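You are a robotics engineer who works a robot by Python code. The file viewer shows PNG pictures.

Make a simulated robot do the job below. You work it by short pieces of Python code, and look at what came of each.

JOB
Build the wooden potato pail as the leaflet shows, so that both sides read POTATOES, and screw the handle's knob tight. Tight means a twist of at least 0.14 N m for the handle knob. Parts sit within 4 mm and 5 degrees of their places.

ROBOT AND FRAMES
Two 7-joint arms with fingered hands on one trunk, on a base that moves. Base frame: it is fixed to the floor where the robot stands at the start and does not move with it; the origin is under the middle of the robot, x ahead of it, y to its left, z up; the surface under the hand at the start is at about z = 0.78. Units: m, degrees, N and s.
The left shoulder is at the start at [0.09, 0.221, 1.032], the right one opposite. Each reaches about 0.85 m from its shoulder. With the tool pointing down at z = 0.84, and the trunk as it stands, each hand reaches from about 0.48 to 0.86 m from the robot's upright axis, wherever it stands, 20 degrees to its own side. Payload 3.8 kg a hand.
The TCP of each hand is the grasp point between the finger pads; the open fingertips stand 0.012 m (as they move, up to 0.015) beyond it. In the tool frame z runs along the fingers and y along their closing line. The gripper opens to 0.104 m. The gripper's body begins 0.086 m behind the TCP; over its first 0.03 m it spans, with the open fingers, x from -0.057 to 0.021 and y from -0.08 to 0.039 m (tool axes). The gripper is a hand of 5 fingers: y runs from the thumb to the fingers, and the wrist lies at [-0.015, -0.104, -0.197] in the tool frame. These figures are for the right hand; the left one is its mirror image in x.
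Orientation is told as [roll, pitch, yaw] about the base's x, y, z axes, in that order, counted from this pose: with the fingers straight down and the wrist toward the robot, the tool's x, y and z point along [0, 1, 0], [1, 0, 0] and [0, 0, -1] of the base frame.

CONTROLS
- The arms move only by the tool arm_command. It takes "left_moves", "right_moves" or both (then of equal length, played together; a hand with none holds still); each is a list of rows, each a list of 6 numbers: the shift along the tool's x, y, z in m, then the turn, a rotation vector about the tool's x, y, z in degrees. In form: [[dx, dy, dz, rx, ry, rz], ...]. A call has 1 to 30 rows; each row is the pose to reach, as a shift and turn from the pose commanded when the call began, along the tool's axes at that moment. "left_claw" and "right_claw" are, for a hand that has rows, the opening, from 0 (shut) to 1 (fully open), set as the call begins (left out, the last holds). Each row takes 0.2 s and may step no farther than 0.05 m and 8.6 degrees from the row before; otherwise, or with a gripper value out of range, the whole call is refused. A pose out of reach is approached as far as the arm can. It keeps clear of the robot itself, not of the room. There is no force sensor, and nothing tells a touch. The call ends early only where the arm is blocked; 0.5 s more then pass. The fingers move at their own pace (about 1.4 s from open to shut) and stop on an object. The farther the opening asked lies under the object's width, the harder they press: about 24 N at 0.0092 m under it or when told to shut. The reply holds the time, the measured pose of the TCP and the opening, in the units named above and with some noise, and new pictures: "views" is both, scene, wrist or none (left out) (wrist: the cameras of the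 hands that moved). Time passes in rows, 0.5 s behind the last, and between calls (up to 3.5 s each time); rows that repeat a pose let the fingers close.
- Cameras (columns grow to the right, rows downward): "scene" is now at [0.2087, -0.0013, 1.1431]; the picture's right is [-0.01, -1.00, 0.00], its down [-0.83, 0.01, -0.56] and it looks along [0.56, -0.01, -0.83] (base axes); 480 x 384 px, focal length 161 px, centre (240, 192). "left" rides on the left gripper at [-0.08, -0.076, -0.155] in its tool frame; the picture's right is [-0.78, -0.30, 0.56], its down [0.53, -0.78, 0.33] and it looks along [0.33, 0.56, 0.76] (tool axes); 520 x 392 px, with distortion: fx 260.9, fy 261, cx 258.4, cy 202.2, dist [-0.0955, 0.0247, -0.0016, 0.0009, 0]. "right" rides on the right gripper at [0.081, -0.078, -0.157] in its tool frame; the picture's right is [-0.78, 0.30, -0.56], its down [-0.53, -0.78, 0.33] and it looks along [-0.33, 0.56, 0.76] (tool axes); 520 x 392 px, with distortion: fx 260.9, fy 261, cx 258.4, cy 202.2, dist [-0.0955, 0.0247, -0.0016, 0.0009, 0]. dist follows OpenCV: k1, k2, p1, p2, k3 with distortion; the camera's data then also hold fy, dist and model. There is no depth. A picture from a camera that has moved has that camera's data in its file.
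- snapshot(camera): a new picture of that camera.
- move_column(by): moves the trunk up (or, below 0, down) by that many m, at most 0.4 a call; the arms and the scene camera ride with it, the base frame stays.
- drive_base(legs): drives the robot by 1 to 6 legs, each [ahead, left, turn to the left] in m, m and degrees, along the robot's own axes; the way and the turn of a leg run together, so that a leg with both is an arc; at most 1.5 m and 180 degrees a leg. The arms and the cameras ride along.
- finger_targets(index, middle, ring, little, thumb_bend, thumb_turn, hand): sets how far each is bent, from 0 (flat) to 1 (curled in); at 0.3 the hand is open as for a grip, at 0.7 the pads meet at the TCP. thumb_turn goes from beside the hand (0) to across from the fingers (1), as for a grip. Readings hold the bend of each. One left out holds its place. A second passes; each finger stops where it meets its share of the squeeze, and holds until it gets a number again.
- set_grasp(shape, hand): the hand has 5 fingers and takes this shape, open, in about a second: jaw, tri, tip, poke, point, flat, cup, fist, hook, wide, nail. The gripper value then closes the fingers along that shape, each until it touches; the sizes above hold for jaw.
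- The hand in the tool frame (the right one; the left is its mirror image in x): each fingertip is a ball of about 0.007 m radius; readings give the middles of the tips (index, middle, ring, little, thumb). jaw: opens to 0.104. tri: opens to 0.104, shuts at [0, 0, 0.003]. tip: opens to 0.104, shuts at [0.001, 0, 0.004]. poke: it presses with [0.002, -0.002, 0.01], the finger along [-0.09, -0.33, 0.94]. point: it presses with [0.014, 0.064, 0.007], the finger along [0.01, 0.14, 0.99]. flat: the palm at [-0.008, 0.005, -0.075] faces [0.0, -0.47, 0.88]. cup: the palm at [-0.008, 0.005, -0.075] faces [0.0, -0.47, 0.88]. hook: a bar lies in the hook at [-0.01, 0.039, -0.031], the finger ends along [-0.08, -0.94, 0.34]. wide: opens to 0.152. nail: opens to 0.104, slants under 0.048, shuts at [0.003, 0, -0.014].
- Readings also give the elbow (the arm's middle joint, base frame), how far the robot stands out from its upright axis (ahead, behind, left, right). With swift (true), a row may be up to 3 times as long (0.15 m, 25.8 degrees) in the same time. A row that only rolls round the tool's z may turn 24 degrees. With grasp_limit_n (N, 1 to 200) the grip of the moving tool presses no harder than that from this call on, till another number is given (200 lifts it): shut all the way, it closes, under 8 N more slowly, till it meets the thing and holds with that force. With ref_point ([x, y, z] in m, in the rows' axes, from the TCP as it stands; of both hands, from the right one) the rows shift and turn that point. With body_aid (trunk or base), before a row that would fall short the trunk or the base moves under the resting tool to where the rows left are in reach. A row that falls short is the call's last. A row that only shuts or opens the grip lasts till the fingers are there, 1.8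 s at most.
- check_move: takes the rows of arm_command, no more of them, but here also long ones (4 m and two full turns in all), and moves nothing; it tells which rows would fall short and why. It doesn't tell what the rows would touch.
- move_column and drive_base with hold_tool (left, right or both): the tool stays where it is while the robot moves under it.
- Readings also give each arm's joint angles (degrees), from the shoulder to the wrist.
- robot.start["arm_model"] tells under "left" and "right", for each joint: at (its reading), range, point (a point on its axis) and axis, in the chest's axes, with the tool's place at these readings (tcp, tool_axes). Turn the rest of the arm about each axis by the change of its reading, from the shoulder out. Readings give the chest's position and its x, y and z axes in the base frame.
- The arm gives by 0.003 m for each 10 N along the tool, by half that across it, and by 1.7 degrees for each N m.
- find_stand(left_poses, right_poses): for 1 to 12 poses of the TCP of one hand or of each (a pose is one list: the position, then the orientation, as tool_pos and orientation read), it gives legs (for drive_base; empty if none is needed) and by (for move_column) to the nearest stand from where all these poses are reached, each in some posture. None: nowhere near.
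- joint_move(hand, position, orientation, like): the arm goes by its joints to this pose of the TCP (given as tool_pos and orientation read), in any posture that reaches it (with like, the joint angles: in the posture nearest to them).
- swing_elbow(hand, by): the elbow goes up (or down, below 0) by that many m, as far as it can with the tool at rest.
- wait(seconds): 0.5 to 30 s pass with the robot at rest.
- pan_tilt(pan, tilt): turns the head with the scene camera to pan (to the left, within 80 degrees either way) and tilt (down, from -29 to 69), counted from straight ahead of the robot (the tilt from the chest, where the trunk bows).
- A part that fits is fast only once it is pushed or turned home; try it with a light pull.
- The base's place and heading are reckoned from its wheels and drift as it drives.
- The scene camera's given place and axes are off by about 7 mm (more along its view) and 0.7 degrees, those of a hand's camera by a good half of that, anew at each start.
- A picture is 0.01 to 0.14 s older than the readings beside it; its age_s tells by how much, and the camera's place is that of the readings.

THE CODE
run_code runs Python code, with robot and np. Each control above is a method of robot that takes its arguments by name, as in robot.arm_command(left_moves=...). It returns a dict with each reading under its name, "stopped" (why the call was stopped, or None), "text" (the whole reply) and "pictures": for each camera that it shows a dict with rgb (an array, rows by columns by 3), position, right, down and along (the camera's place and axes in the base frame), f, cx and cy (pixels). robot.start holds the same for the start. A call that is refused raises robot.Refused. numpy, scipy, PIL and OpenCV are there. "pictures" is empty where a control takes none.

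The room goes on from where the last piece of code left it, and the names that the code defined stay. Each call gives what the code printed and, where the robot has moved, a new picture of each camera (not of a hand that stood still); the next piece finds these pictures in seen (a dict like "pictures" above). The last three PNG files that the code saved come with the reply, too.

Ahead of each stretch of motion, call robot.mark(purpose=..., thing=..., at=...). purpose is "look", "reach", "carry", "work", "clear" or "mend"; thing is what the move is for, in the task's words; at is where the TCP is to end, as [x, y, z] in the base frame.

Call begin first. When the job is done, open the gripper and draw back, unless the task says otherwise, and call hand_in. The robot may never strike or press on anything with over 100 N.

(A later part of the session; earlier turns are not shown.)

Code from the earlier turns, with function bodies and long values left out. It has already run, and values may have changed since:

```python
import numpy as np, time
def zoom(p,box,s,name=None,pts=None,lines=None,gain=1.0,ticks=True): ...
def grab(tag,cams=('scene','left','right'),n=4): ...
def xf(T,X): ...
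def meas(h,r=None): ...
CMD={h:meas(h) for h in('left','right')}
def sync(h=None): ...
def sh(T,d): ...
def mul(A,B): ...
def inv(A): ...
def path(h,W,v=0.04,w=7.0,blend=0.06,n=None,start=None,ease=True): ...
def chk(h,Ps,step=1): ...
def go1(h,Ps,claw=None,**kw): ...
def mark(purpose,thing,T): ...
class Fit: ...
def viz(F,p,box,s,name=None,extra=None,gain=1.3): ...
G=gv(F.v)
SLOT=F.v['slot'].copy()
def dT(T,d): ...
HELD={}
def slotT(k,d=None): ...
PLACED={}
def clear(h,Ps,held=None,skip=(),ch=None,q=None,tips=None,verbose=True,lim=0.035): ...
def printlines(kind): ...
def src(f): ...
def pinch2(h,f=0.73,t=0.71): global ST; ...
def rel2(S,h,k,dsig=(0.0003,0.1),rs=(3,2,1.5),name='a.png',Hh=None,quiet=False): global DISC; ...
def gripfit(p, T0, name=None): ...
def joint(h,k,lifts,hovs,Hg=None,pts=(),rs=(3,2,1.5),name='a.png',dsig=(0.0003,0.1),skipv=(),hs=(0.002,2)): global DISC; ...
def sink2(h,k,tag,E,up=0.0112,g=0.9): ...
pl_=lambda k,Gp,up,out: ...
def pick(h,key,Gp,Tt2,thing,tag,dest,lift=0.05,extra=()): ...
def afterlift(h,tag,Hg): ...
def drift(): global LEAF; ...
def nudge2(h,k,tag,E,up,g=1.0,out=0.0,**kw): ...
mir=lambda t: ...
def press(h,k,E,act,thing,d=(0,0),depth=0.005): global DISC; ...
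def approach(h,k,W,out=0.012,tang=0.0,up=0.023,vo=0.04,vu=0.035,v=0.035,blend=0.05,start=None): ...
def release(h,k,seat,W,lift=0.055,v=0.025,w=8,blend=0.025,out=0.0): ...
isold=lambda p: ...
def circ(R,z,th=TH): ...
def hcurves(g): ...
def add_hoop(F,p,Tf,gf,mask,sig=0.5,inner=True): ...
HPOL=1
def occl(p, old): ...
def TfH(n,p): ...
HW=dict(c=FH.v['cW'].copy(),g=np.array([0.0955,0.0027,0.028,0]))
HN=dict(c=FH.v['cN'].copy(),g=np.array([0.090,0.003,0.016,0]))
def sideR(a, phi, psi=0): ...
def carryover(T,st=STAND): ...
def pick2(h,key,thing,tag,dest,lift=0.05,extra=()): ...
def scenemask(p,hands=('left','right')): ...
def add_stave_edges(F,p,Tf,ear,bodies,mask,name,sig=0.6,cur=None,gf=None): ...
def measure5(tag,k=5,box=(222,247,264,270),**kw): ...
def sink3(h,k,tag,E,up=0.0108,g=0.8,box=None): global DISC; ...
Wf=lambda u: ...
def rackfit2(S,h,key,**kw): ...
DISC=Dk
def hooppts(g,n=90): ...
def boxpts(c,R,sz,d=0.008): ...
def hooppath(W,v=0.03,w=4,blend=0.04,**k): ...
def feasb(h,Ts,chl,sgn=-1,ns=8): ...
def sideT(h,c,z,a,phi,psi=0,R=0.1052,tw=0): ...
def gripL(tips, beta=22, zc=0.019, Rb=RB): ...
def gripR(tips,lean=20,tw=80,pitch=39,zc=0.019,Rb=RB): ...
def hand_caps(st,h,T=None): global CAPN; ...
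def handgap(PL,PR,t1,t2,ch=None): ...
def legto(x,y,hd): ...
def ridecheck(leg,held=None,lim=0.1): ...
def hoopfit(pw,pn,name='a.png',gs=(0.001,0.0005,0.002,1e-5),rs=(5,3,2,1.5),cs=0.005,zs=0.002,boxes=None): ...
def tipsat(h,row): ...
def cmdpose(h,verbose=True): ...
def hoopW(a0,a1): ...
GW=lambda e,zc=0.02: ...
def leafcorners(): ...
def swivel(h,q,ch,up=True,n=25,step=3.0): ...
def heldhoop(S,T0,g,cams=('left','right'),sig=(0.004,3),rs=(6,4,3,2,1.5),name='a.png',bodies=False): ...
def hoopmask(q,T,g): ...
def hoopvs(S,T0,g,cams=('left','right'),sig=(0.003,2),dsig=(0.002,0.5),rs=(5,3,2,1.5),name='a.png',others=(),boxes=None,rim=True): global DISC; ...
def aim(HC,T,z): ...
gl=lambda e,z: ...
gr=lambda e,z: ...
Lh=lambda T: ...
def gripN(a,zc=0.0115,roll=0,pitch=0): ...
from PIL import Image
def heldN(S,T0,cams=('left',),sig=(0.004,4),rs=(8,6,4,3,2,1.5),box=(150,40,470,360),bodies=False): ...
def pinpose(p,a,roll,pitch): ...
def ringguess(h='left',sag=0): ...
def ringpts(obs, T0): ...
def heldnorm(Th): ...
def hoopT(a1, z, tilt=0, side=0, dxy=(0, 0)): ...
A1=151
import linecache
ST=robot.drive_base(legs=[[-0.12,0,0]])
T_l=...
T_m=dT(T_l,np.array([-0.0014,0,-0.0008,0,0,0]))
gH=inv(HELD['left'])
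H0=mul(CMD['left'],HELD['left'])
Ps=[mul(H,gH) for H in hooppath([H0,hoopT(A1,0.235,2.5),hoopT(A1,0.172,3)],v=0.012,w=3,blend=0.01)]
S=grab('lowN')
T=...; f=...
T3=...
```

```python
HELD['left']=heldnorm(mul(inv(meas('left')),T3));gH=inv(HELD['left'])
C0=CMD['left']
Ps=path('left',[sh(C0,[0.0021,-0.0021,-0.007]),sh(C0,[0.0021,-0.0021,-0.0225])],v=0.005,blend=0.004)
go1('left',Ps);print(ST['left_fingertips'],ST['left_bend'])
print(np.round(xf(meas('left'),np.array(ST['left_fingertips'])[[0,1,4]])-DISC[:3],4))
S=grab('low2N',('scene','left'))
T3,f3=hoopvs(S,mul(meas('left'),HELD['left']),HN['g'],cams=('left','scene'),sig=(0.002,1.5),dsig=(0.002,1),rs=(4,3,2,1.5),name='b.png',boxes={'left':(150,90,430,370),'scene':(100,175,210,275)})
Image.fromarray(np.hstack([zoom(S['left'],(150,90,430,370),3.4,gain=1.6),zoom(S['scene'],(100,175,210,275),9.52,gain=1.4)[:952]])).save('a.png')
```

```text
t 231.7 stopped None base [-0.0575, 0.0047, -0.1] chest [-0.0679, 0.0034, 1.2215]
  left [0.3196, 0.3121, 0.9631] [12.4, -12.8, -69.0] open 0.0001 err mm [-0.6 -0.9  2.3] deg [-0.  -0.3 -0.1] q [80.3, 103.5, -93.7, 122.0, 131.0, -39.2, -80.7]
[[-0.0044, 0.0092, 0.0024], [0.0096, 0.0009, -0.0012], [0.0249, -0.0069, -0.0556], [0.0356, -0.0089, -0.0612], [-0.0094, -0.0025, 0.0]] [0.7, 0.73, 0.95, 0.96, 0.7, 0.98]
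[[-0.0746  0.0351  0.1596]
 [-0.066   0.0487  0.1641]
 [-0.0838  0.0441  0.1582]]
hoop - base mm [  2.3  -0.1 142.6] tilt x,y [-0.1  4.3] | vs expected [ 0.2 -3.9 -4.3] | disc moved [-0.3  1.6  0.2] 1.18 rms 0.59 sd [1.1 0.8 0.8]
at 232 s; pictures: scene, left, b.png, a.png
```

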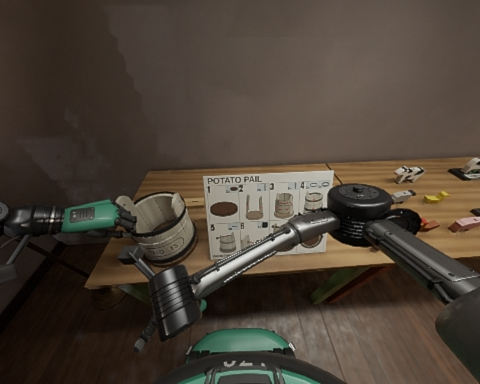

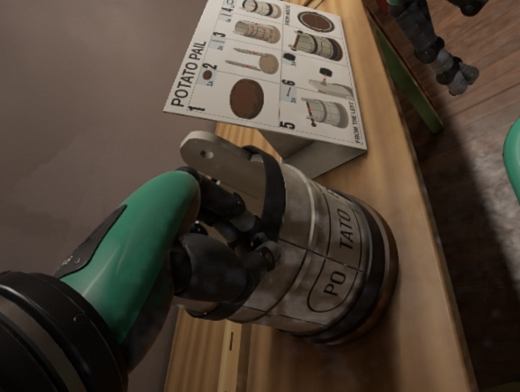

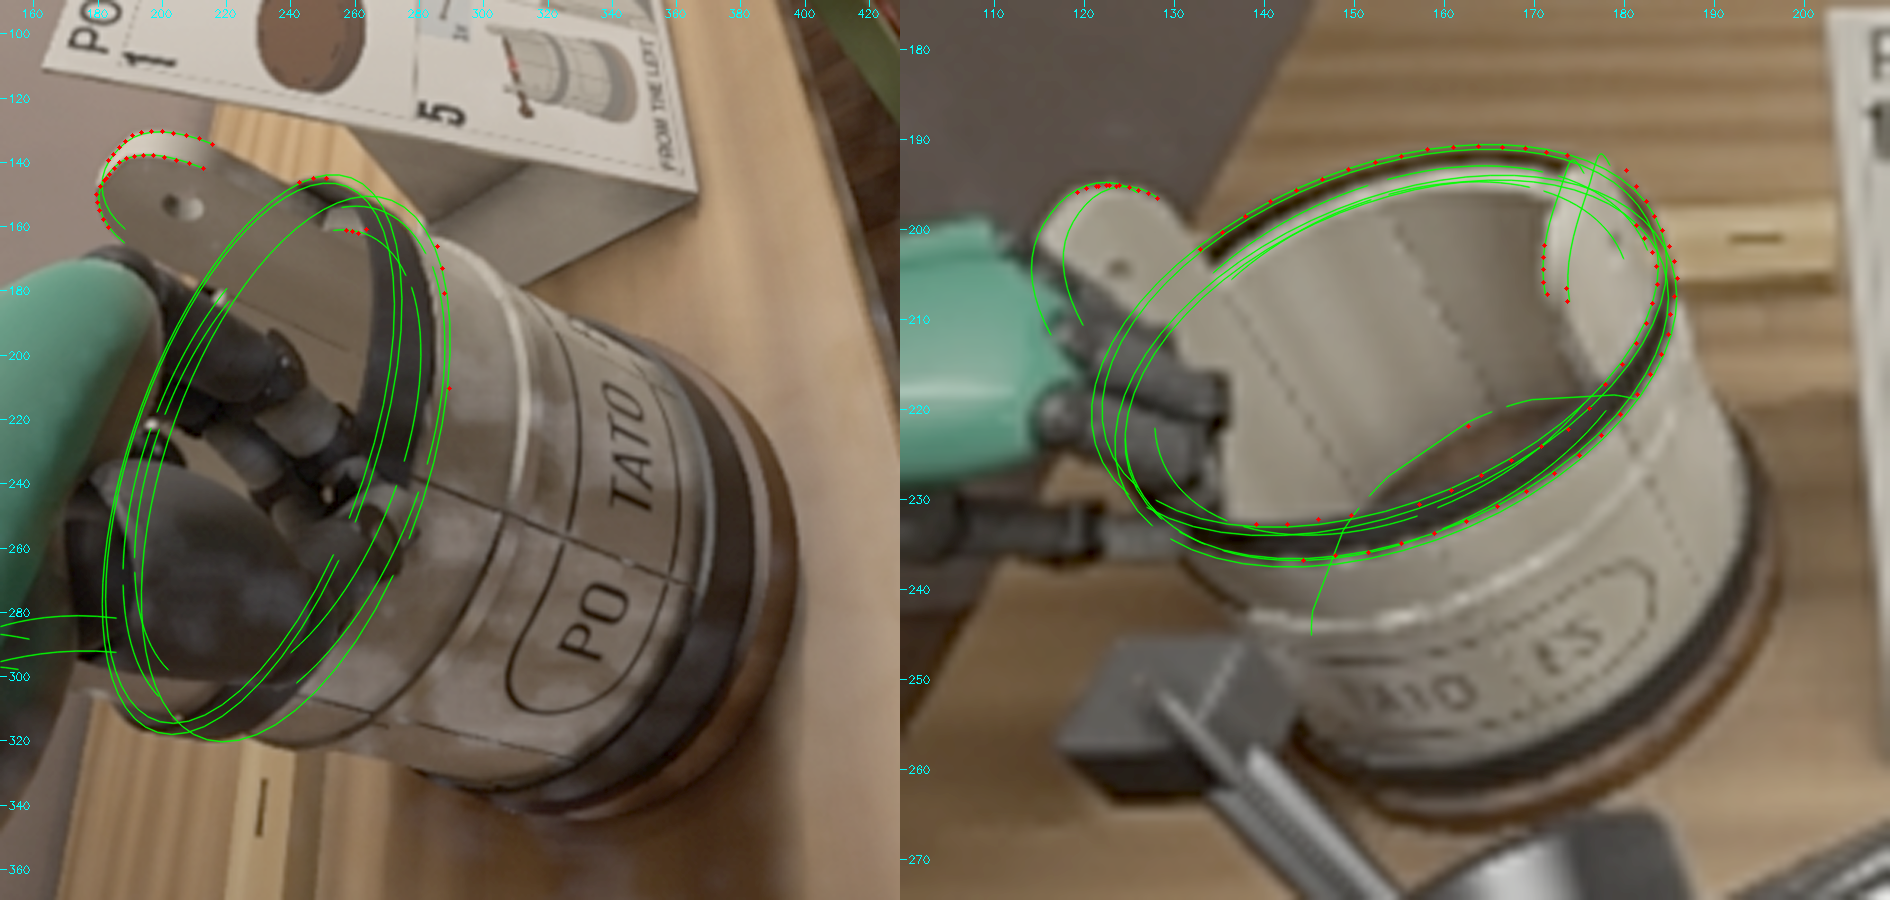

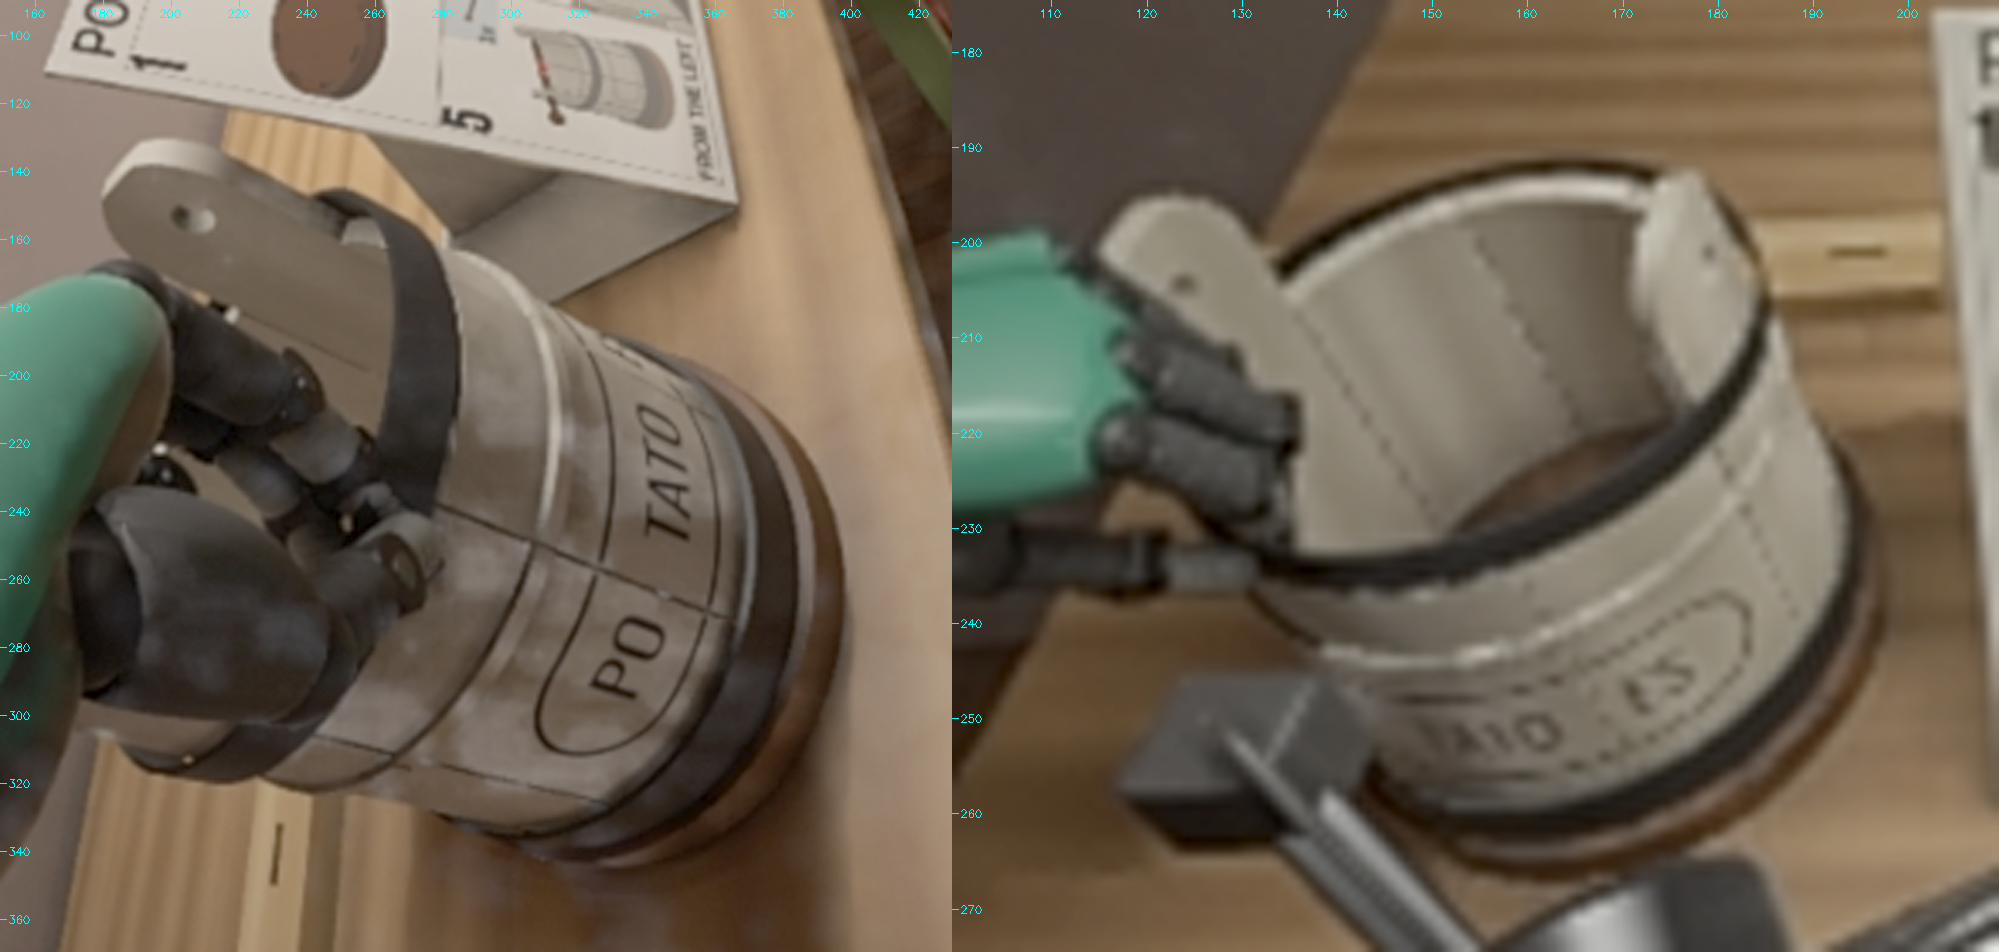

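```python
S=grab('low2Nb',('left',),n=8)
a=zoom(S['left'],(235,135,315,255),8,gain=1.7);b=zoom(S['left'],(170,240,290,340),8,gain=1.7)
Image.fromarray(np.hstack([a,np.pad(b,((0,160),(0,0),(0,0)))])).save('a.png')
T4,f4=hoopvs(S,dT(T3,np.array([0,-0.001,0.002,0,0,0])),HN['g'],cams=('left',),sig=(0.003,2),dsig=(0.001,0.5),rs=(7,5,4,3,2,1.5),name='b.png',boxes={'left':(150,90,430,370)})
```

```text
hoop - base mm [  1.2   4.4 145.3] tilt x,y [-0.   6.3] | vs expected [ 3.2 -2.5  0.7] | disc moved [0.1 0.2 0.1] -0.0 rms 0.81 sd [2.2 1.  1.7]
at 232 s; pictures: a.png, b.png
```

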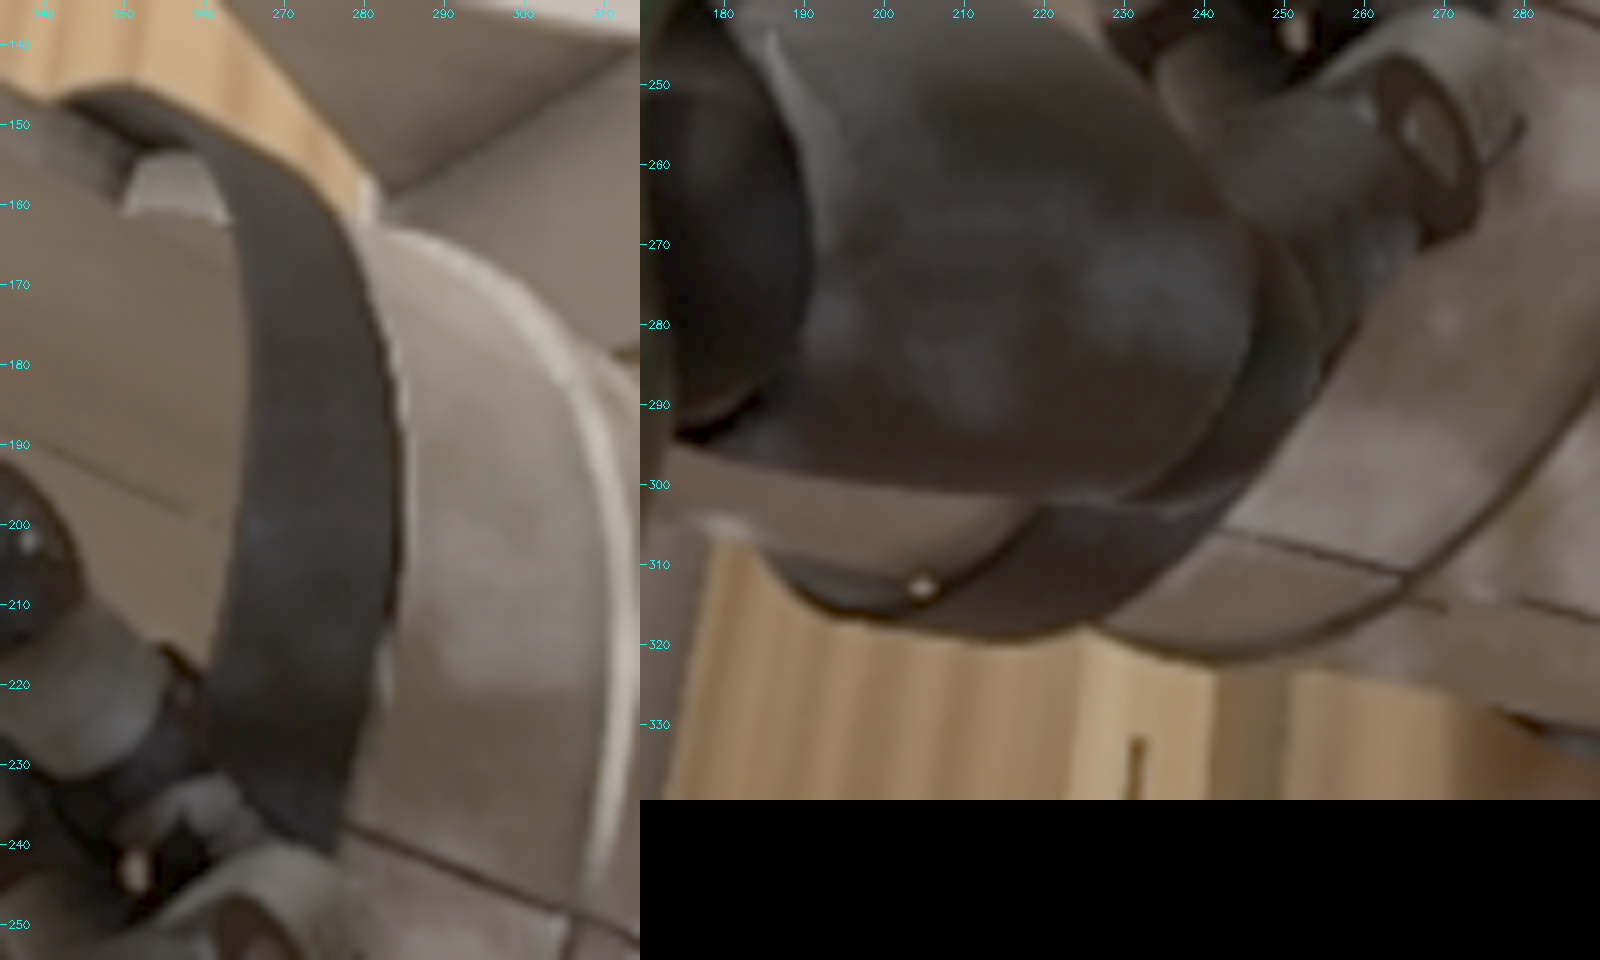

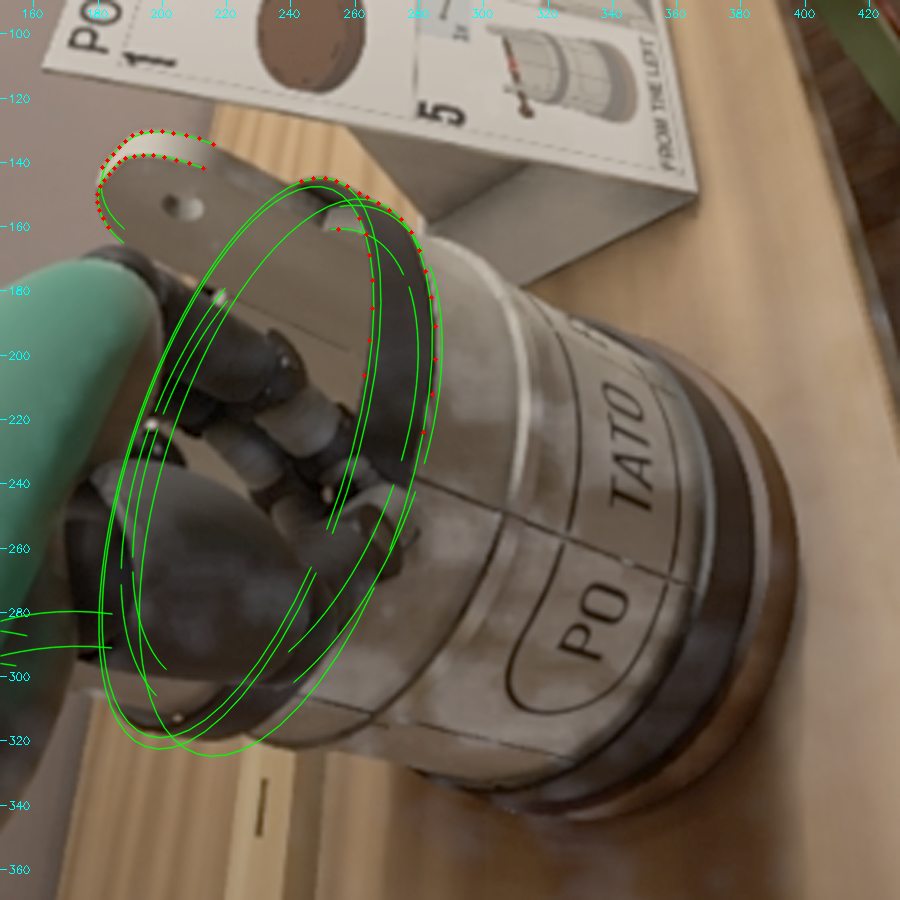

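```python
C0=CMD['left']
go1('left',[sh(C0,[-0.001,0.0005,0.002]),sh(C0,[-0.0025,0.0012,0.002]),sh(C0,[-0.0025,0.0012,0.0]),sh(C0,[-0.0025,0.0012,-0.002])]);print(ST['left_fingertips'],ST['left_bend'])
print(np.round(xf(meas('left'),np.array(ST['left_fingertips'])[[0,1,4]])-DISC[:3],4))
S=grab('low3N',('scene','left'),n=6)
T4,f4=hoopvs(S,sh(T3,[-0.002,0,-0.002]),HN['g'],cams=('left','scene'),sig=(0.003,2),dsig=(0.001,0.5),rs=(6,4,3,2,1.5),name='b.png',boxes={'left':(150,90,430,370),'scene':(100,175,210,275)})
Image.fromarray(np.hstack([zoom(S['left'],(160,120,360,340),4.33,gain=1.7)[:952],zoom(S['scene'],(100,175,210,275),9.52,gain=1.4)[:952]])).save('a.png')
```

```text
t 232.9 stopped None base [-0.0575, 0.0047, -0.1] chest [-0.0681, 0.0035, 1.2217]
  left [0.316, 0.3138, 0.964] [12.5, -12.9, -69.0] open 0.0001 err mm [-1.7 -0.4  5.2] deg [-0.1 -0.4 -0.1] q [80.3, 103.8, -93.9, 122.1, 131.4, -39.2, -81.5]
[[-0.0074, 0.009, 0.0024], [0.0101, -0.0012, -0.0032], [0.0249, -0.0069, -0.0556], [0.0356, -0.0089, -0.0612], [-0.0096, -0.0008, -0.0015]] [0.7, 0.74, 0.95, 0.96, 0.7, 0.98]
[[-0.0808  0.0341  0.1596]
 [-0.0703  0.051   0.1663]
 [-0.0873  0.0427  0.1606]]
hoop - base mm [  2.    1.9 146.6] tilt x,y [0.5 3.5] | vs expected [ 0.2 -2.4  6. ] | disc moved [-0.5  0.  -0.1] -0.18 rms 0.56 sd [1.1 0.8 0.8]
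at 233 s; pictures: scene, b.png, a.png
```

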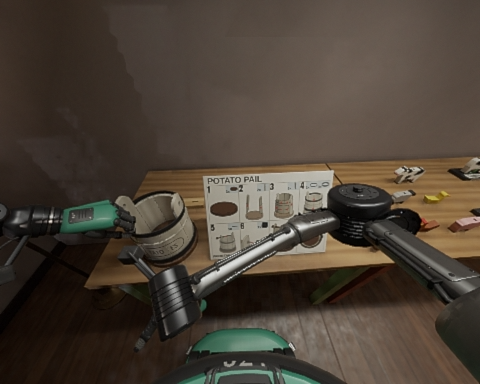

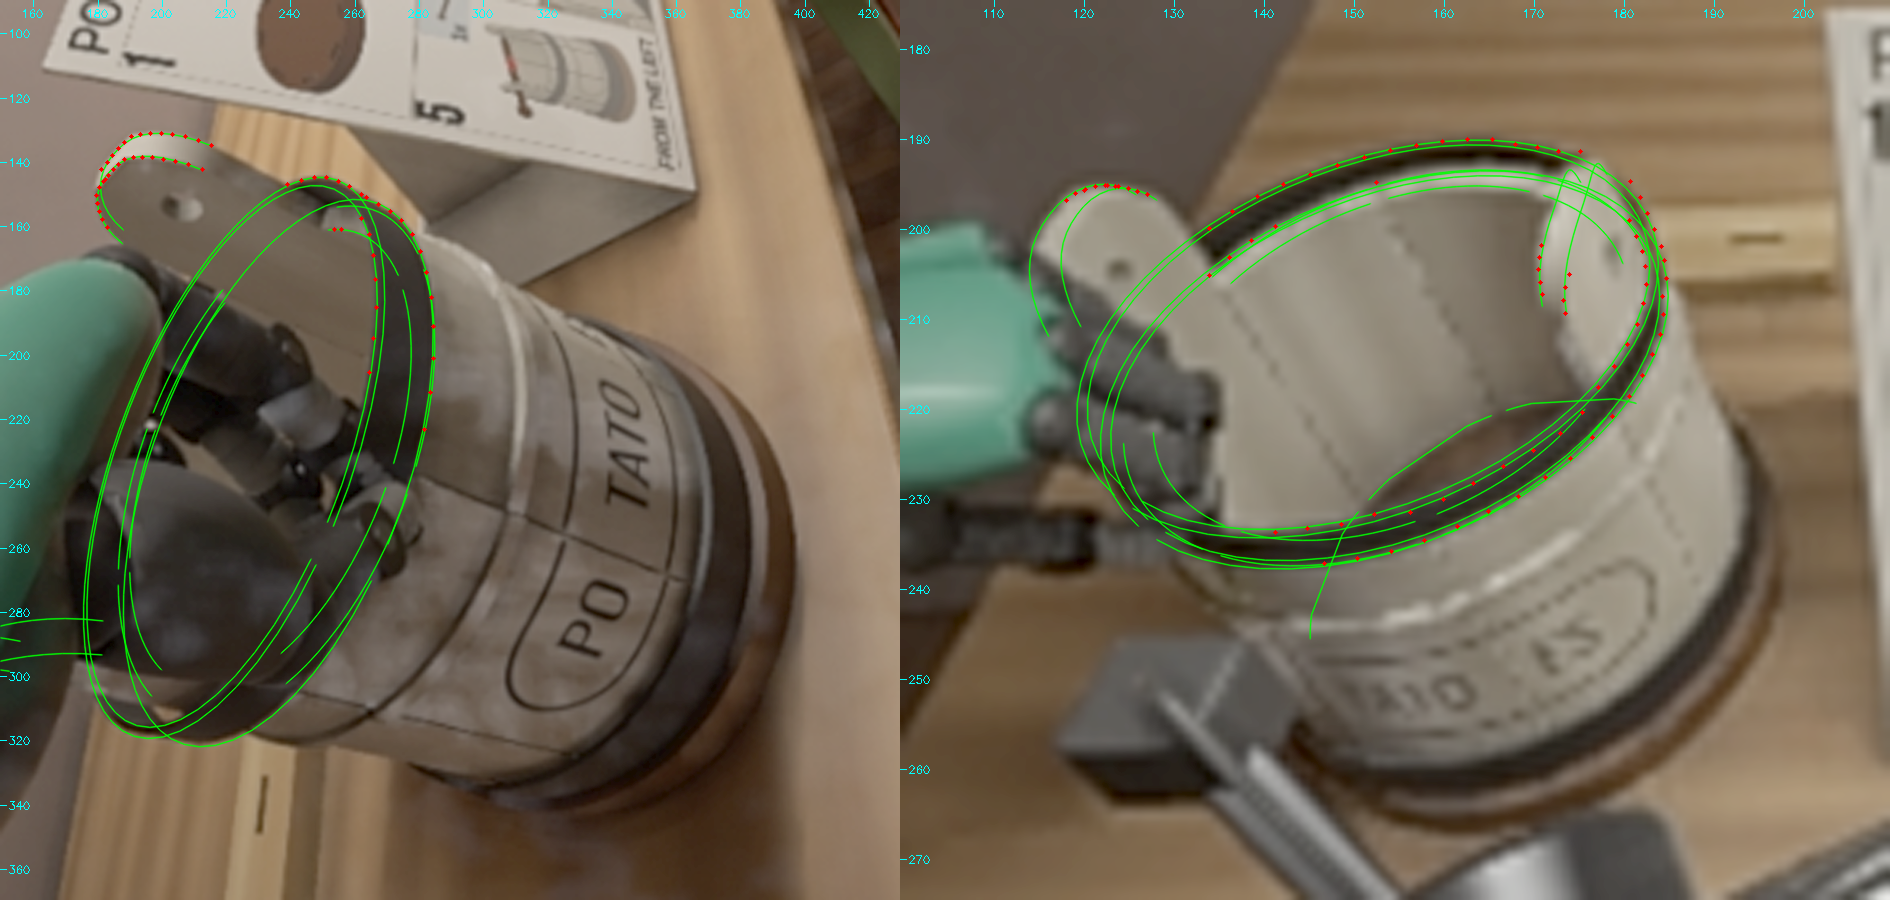

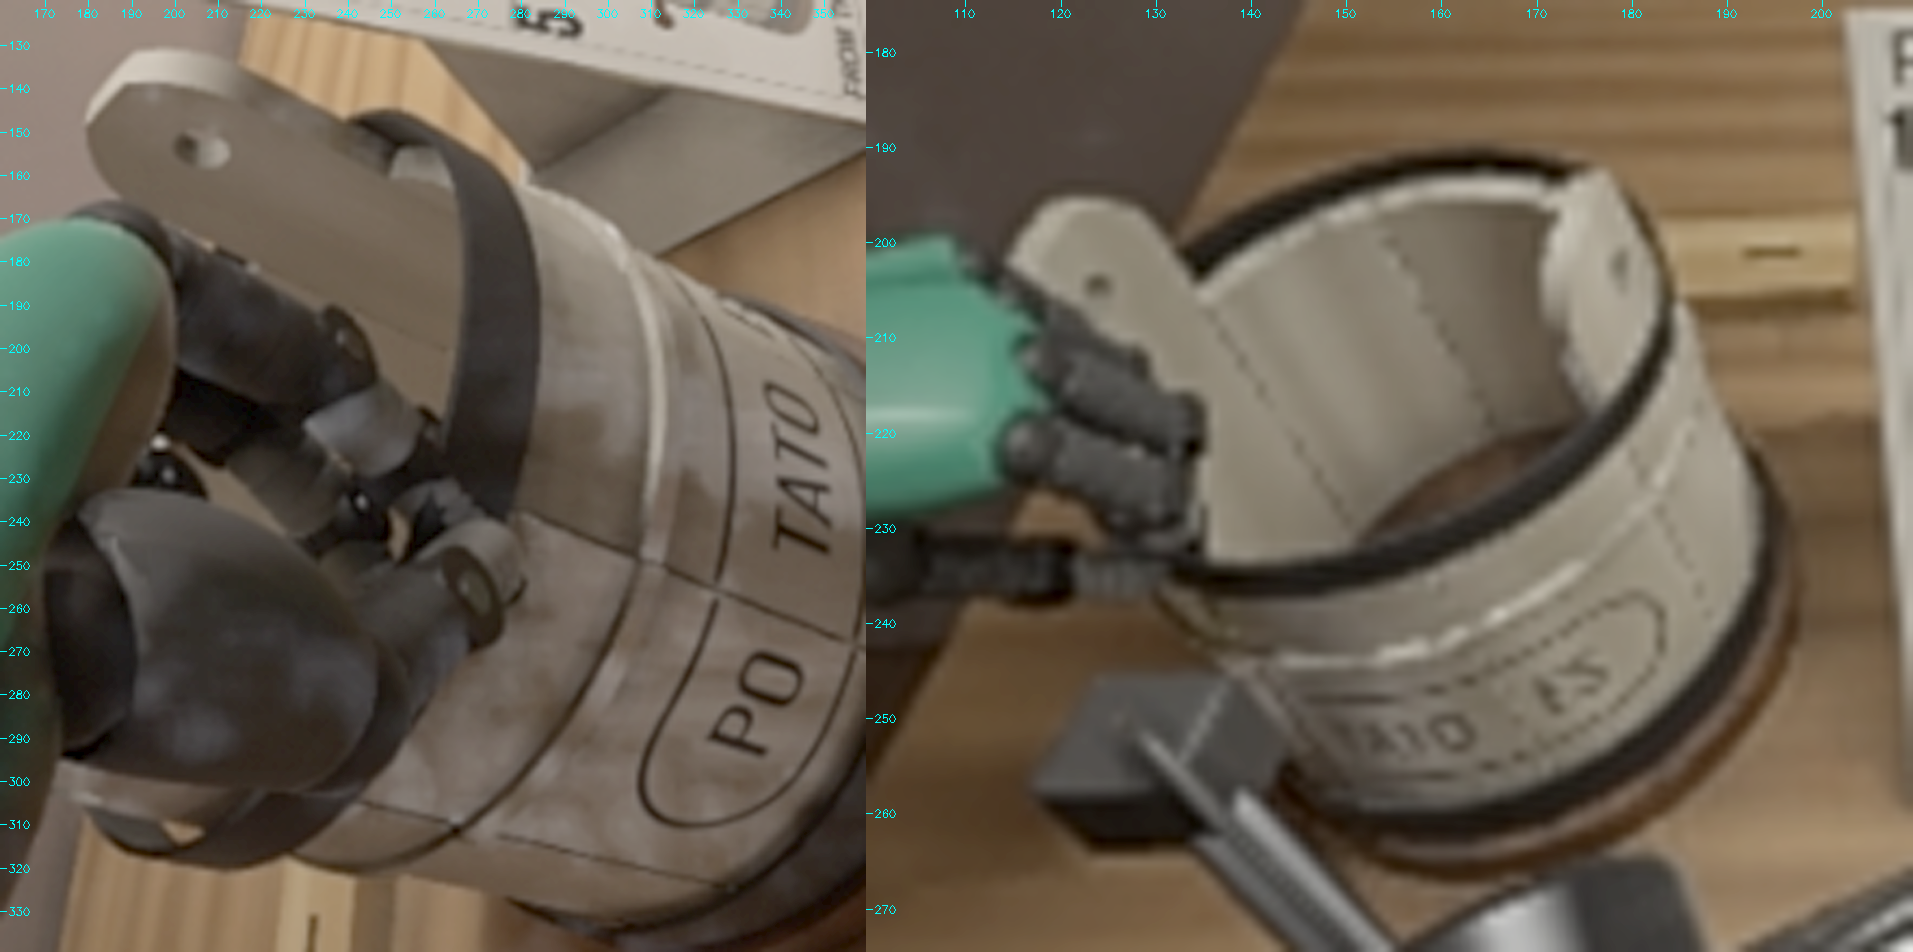

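```python
C0=CMD['left']
go1('left',[sh(C0,[0,-0.0005,0.004]),sh(C0,[0,-0.0012,0.006])])
print(np.round(xf(meas('left'),np.array(ST['left_fingertips'])[[0,1,4]])-DISC[:3],4))
mark('clear','narrow hoop',CMD['left'])
go1('left',[CMD['left']],claw=0.33);print(ST['left_fingertips'],ST['left_bend'])
print(np.round(xf(meas('left'),np.array(ST['left_fingertips'])[[0,1,4]])-DISC[:3],4))
S=grab('relN',('scene','left'),n=6)
Image.fromarray(np.hstack([zoom(S['left'],(160,120,420,360),3.97,gain=1.7)[:952],zoom(S['scene'],(100,175,210,275),9.52,gain=1.4)[:952,:950]])).save('a.png')
```

```text
t 233.7 stopped None base [-0.0575, 0.0047, -0.1] chest [-0.0671, 0.0047, 1.2216]
  left [0.3172, 0.3125, 0.9665] [12.3, -12.7, -68.8] open 0.0001 err mm [-0.5 -0.5  1.7] deg [ 0.  -0.1  0.1] q [80.2, 104.0, -93.2, 122.4, 130.7, -39.6, -80.3]
[[-0.0791  0.0328  0.1622]
 [-0.0686  0.0497  0.1689]
 [-0.0856  0.0413  0.1633]]
t 235.3 stopped None base [-0.0575, 0.0047, -0.1] chest [-0.0672, 0.0048, 1.2216]
  left [0.3175, 0.3125, 0.9666] [12.4, -12.8, -69.0] open 0.0354 err mm [-0.2 -0.5  1.8] deg [-0.  -0.3 -0.1] q [80.2, 104.0, -93.3, 122.4, 130.8, -39.5, -80.5]
[[-0.0081, 0.0235, 0.0037], [0.0087, 0.0236, 0.0043], [0.0249, -0.0069, -0.0556], [0.0356, -0.0089, -0.0612], [-0.0004, -0.024, 0.0032]] [0.57, 0.58, 0.95, 0.96, 0.56, 1.0]
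[[-0.074   0.0192  0.1641]
 [-0.0588  0.0256  0.1671]
 [-0.0839  0.0655  0.1557]]
at 235 s; pictures: scene, left, a.png
```

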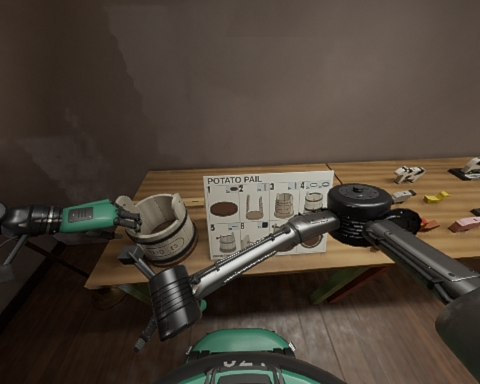

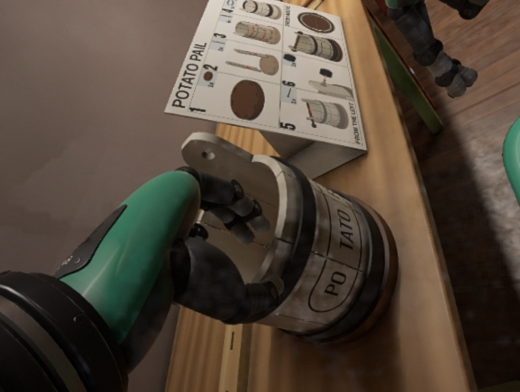

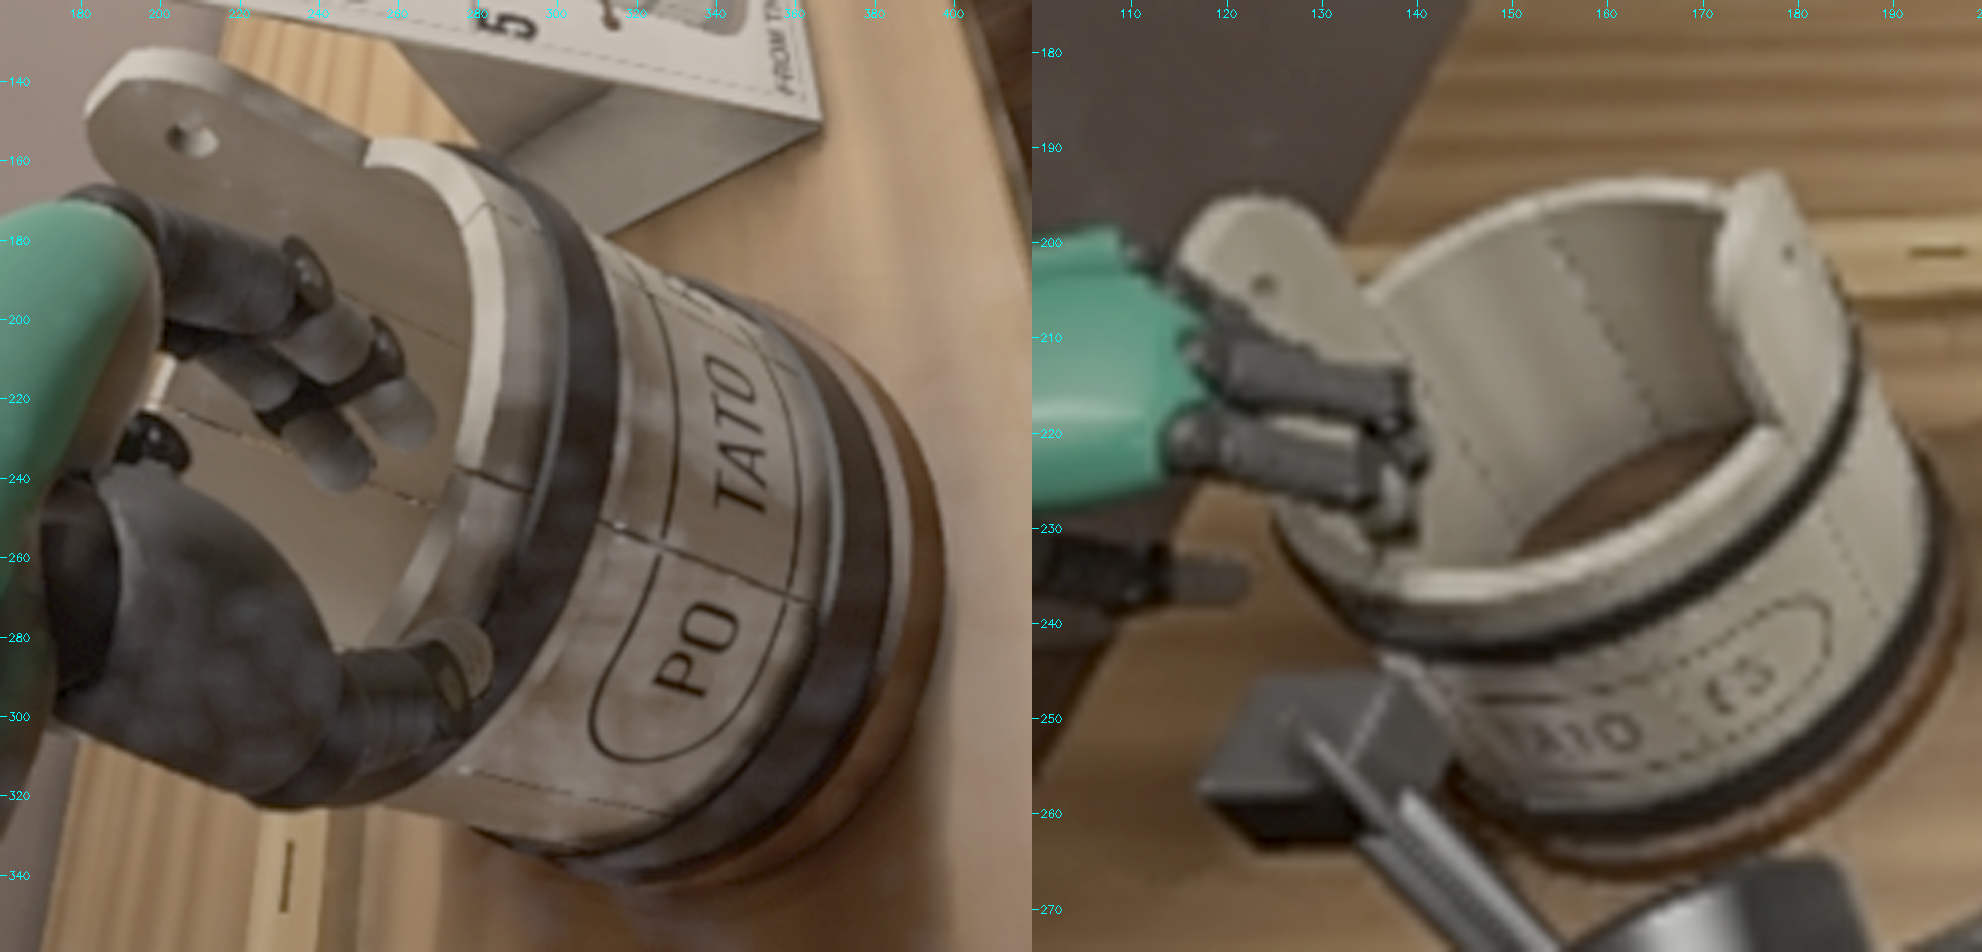

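```python
def seatfit(pics,name='a.png',boxes=None,rs=(3,2,1.5),dsig=(0.002,0.7),zN=0.1175,masks={}):
    global DISC
    f=Fit();f.add('disc',DISC,[dsig[0],dsig[0],0.0006,dsig[1],1e-6]);f.add('slot',SLOT,1e-6)
    for n in'NW':f.add(n,np.zeros(6),np.r_[.001,.001,.004,np.radians([2,2,1e-4])])
    for j in PLACED:f.add('pl%d'%j,np.zeros(6),np.r_[[.0004]*3,np.radians([.4,.6,.9])])
    Pf=lambda j:lambda v:dT(slotT(j,v['disc']),v['pl%d'%j])
    Hf=lambda n,z:lambda v:dT((v['disc'][:3]+[0,0,z],np.eye(3)),v[n])
    for r_ in rs:
        f.terms=[];bod=[(Pf(j)(f.v),PLACED[j]['ear']) for j in PLACED]
        for p in pics:
            m=occl(p,0);f.pic(p);q=f.cam(p);c=p['cam']
            if c in masks:m=(lambda m0,k:lambda uv:m0(uv)&k(uv))(m,masks[c])
            d=np.array(q['position'])-f.v['disc'][:3];a0=np.arctan2(d[1],d[0]);th=a0+np.radians(np.linspace(-55,55,28))
            for n,z,g in(('N',zN,HN['g']),('W',0.0,HW['g'])):
                for cur,R_,h_,pol in(('ob',g[0]+g[1],0,HPOL),('it',g[0],g[2],-HPOL)):
                    if n=='N' or cur=='ob' or True:
                        f.edge(p,(lambda n,z,R_,h_,th:lambda v:xf(Hf(n,z)(v),circ(R_,h_,th)))(n,z,R_,h_,th),0.6 if c!='scene' else 0.8,n+cur,pol=pol,mask=m,thr=4)
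            for j in PLACED:add_stave_edges(f,p,Pf(j),PLACED[j]['ear'],bod,m,'pl',sig=0.7,gf=lambda v:G,cur=['ibot','to','ti'])
        f.search(r_);f.solve(2)
    print('disc',np.round(f.v['disc'],4),'moved',np.round((f.v['disc']-DISC)[:3]*1e3,1),'rms',round(f.rms,2))
    for n in'NW':print(n,'off mm',np.round(f.v[n][:3]*1e3,1),'tilt',np.round(np.degrees(f.v[n][3:5]),1),'sd',np.round(f.sd[n][:3]*1e3,1))
    DISC=f.v['disc'].copy()
    if name:Image.fromarray(np.hstack([viz(f,p,bx,900/(bx[3]-bx[1]),gain=1.6)[:899] for p,bx in zip(pics,boxes)])).save(name)
    return f
f=seatfit([S['left'],S['scene']],boxes=[(160,120,420,360),(110,180,205,275)],masks={'scene':lambda uv:(uv[:,0]>147)|((uv[:,1]<243)&(uv[:,0]>141))})
```

```text
disc [0.394  0.2679 0.8024 2.2533 0.0905] moved [ 0.5 -0.4 -0.1] rms 0.52
N off mm [0.3 0.2 1.2] tilt [ 0.1 -2.5] sd [0.6 0.8 1.1]
W off mm [ 0.1 -0.1  3.8] tilt [ 1.  -4.7] sd [0.7 0.8 1.7]
at 235 s; pictures: a.png
```

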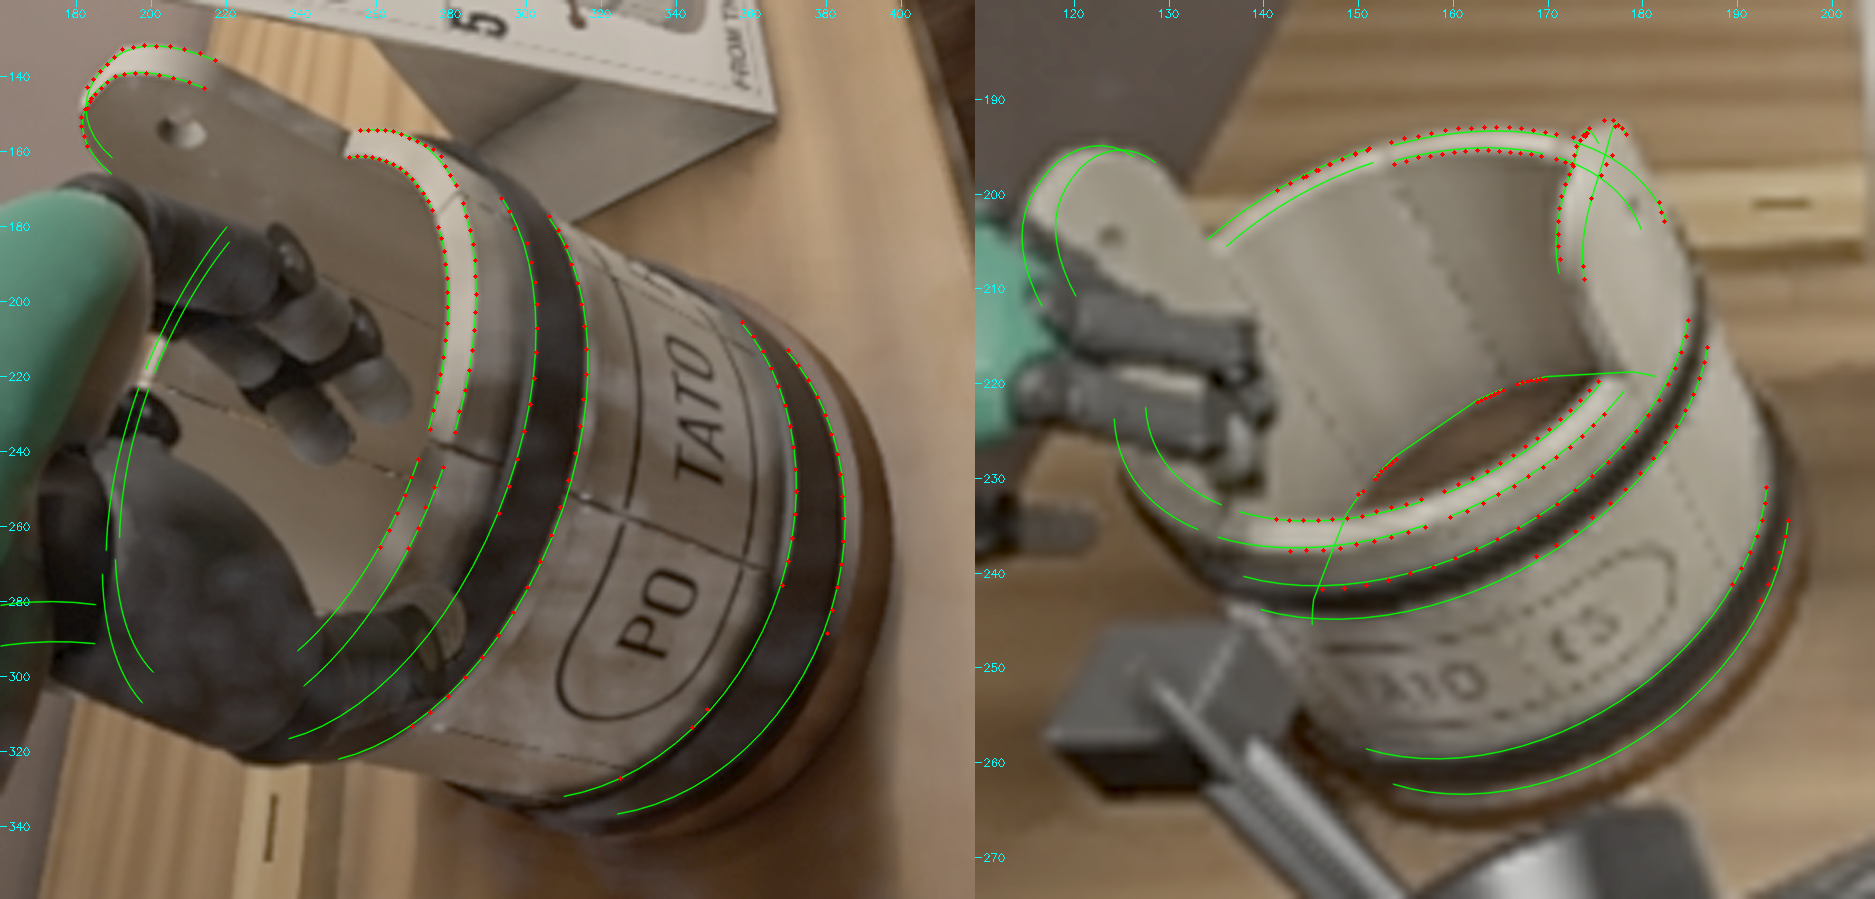

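```python
code=''.join(linecache.cache[seatfit.__code__.co_filename][2]).split('f=seatfit')[0].replace("('it',g[0],g[2],-HPOL)","('ot',g[0]+g[1],g[2],-HPOL)")
exec(code)
f=seatfit([S['left'],S['scene']],boxes=[(160,120,420,360),(110,180,205,275)],masks={'scene':lambda uv:(uv[:,0]>147)|((uv[:,1]<243)&(uv[:,0]>141))})
for n,R_ in(('N',.0915),('W',.097)):
    v=f.v[n];print(n,[round((v[2]+R_*(v[3]*np.sin(a)-v[4]*np.cos(a)))*1e3,1) for a in np.radians([130,180,230,270])])
```

```text
disc [0.3934 0.2681 0.8024 2.3564 0.0905] moved [-0.6  0.2  0. ] rms 0.49
N off mm [-1.1  0.1  0.4] tilt [-0.6  0.7] sd [0.7 0.8 1.1]
W off mm [-0.3  0.5  0.4] tilt [-0.6  0. ] sd [0.7 0.8 1.6]
N [np.float64(0.4), np.float64(1.6), np.float64(1.9), np.float64(1.5)]
W [np.float64(-0.4), np.float64(0.4), np.float64(1.2), np.float64(1.5)]
at 235 s; pictures: a.png
```

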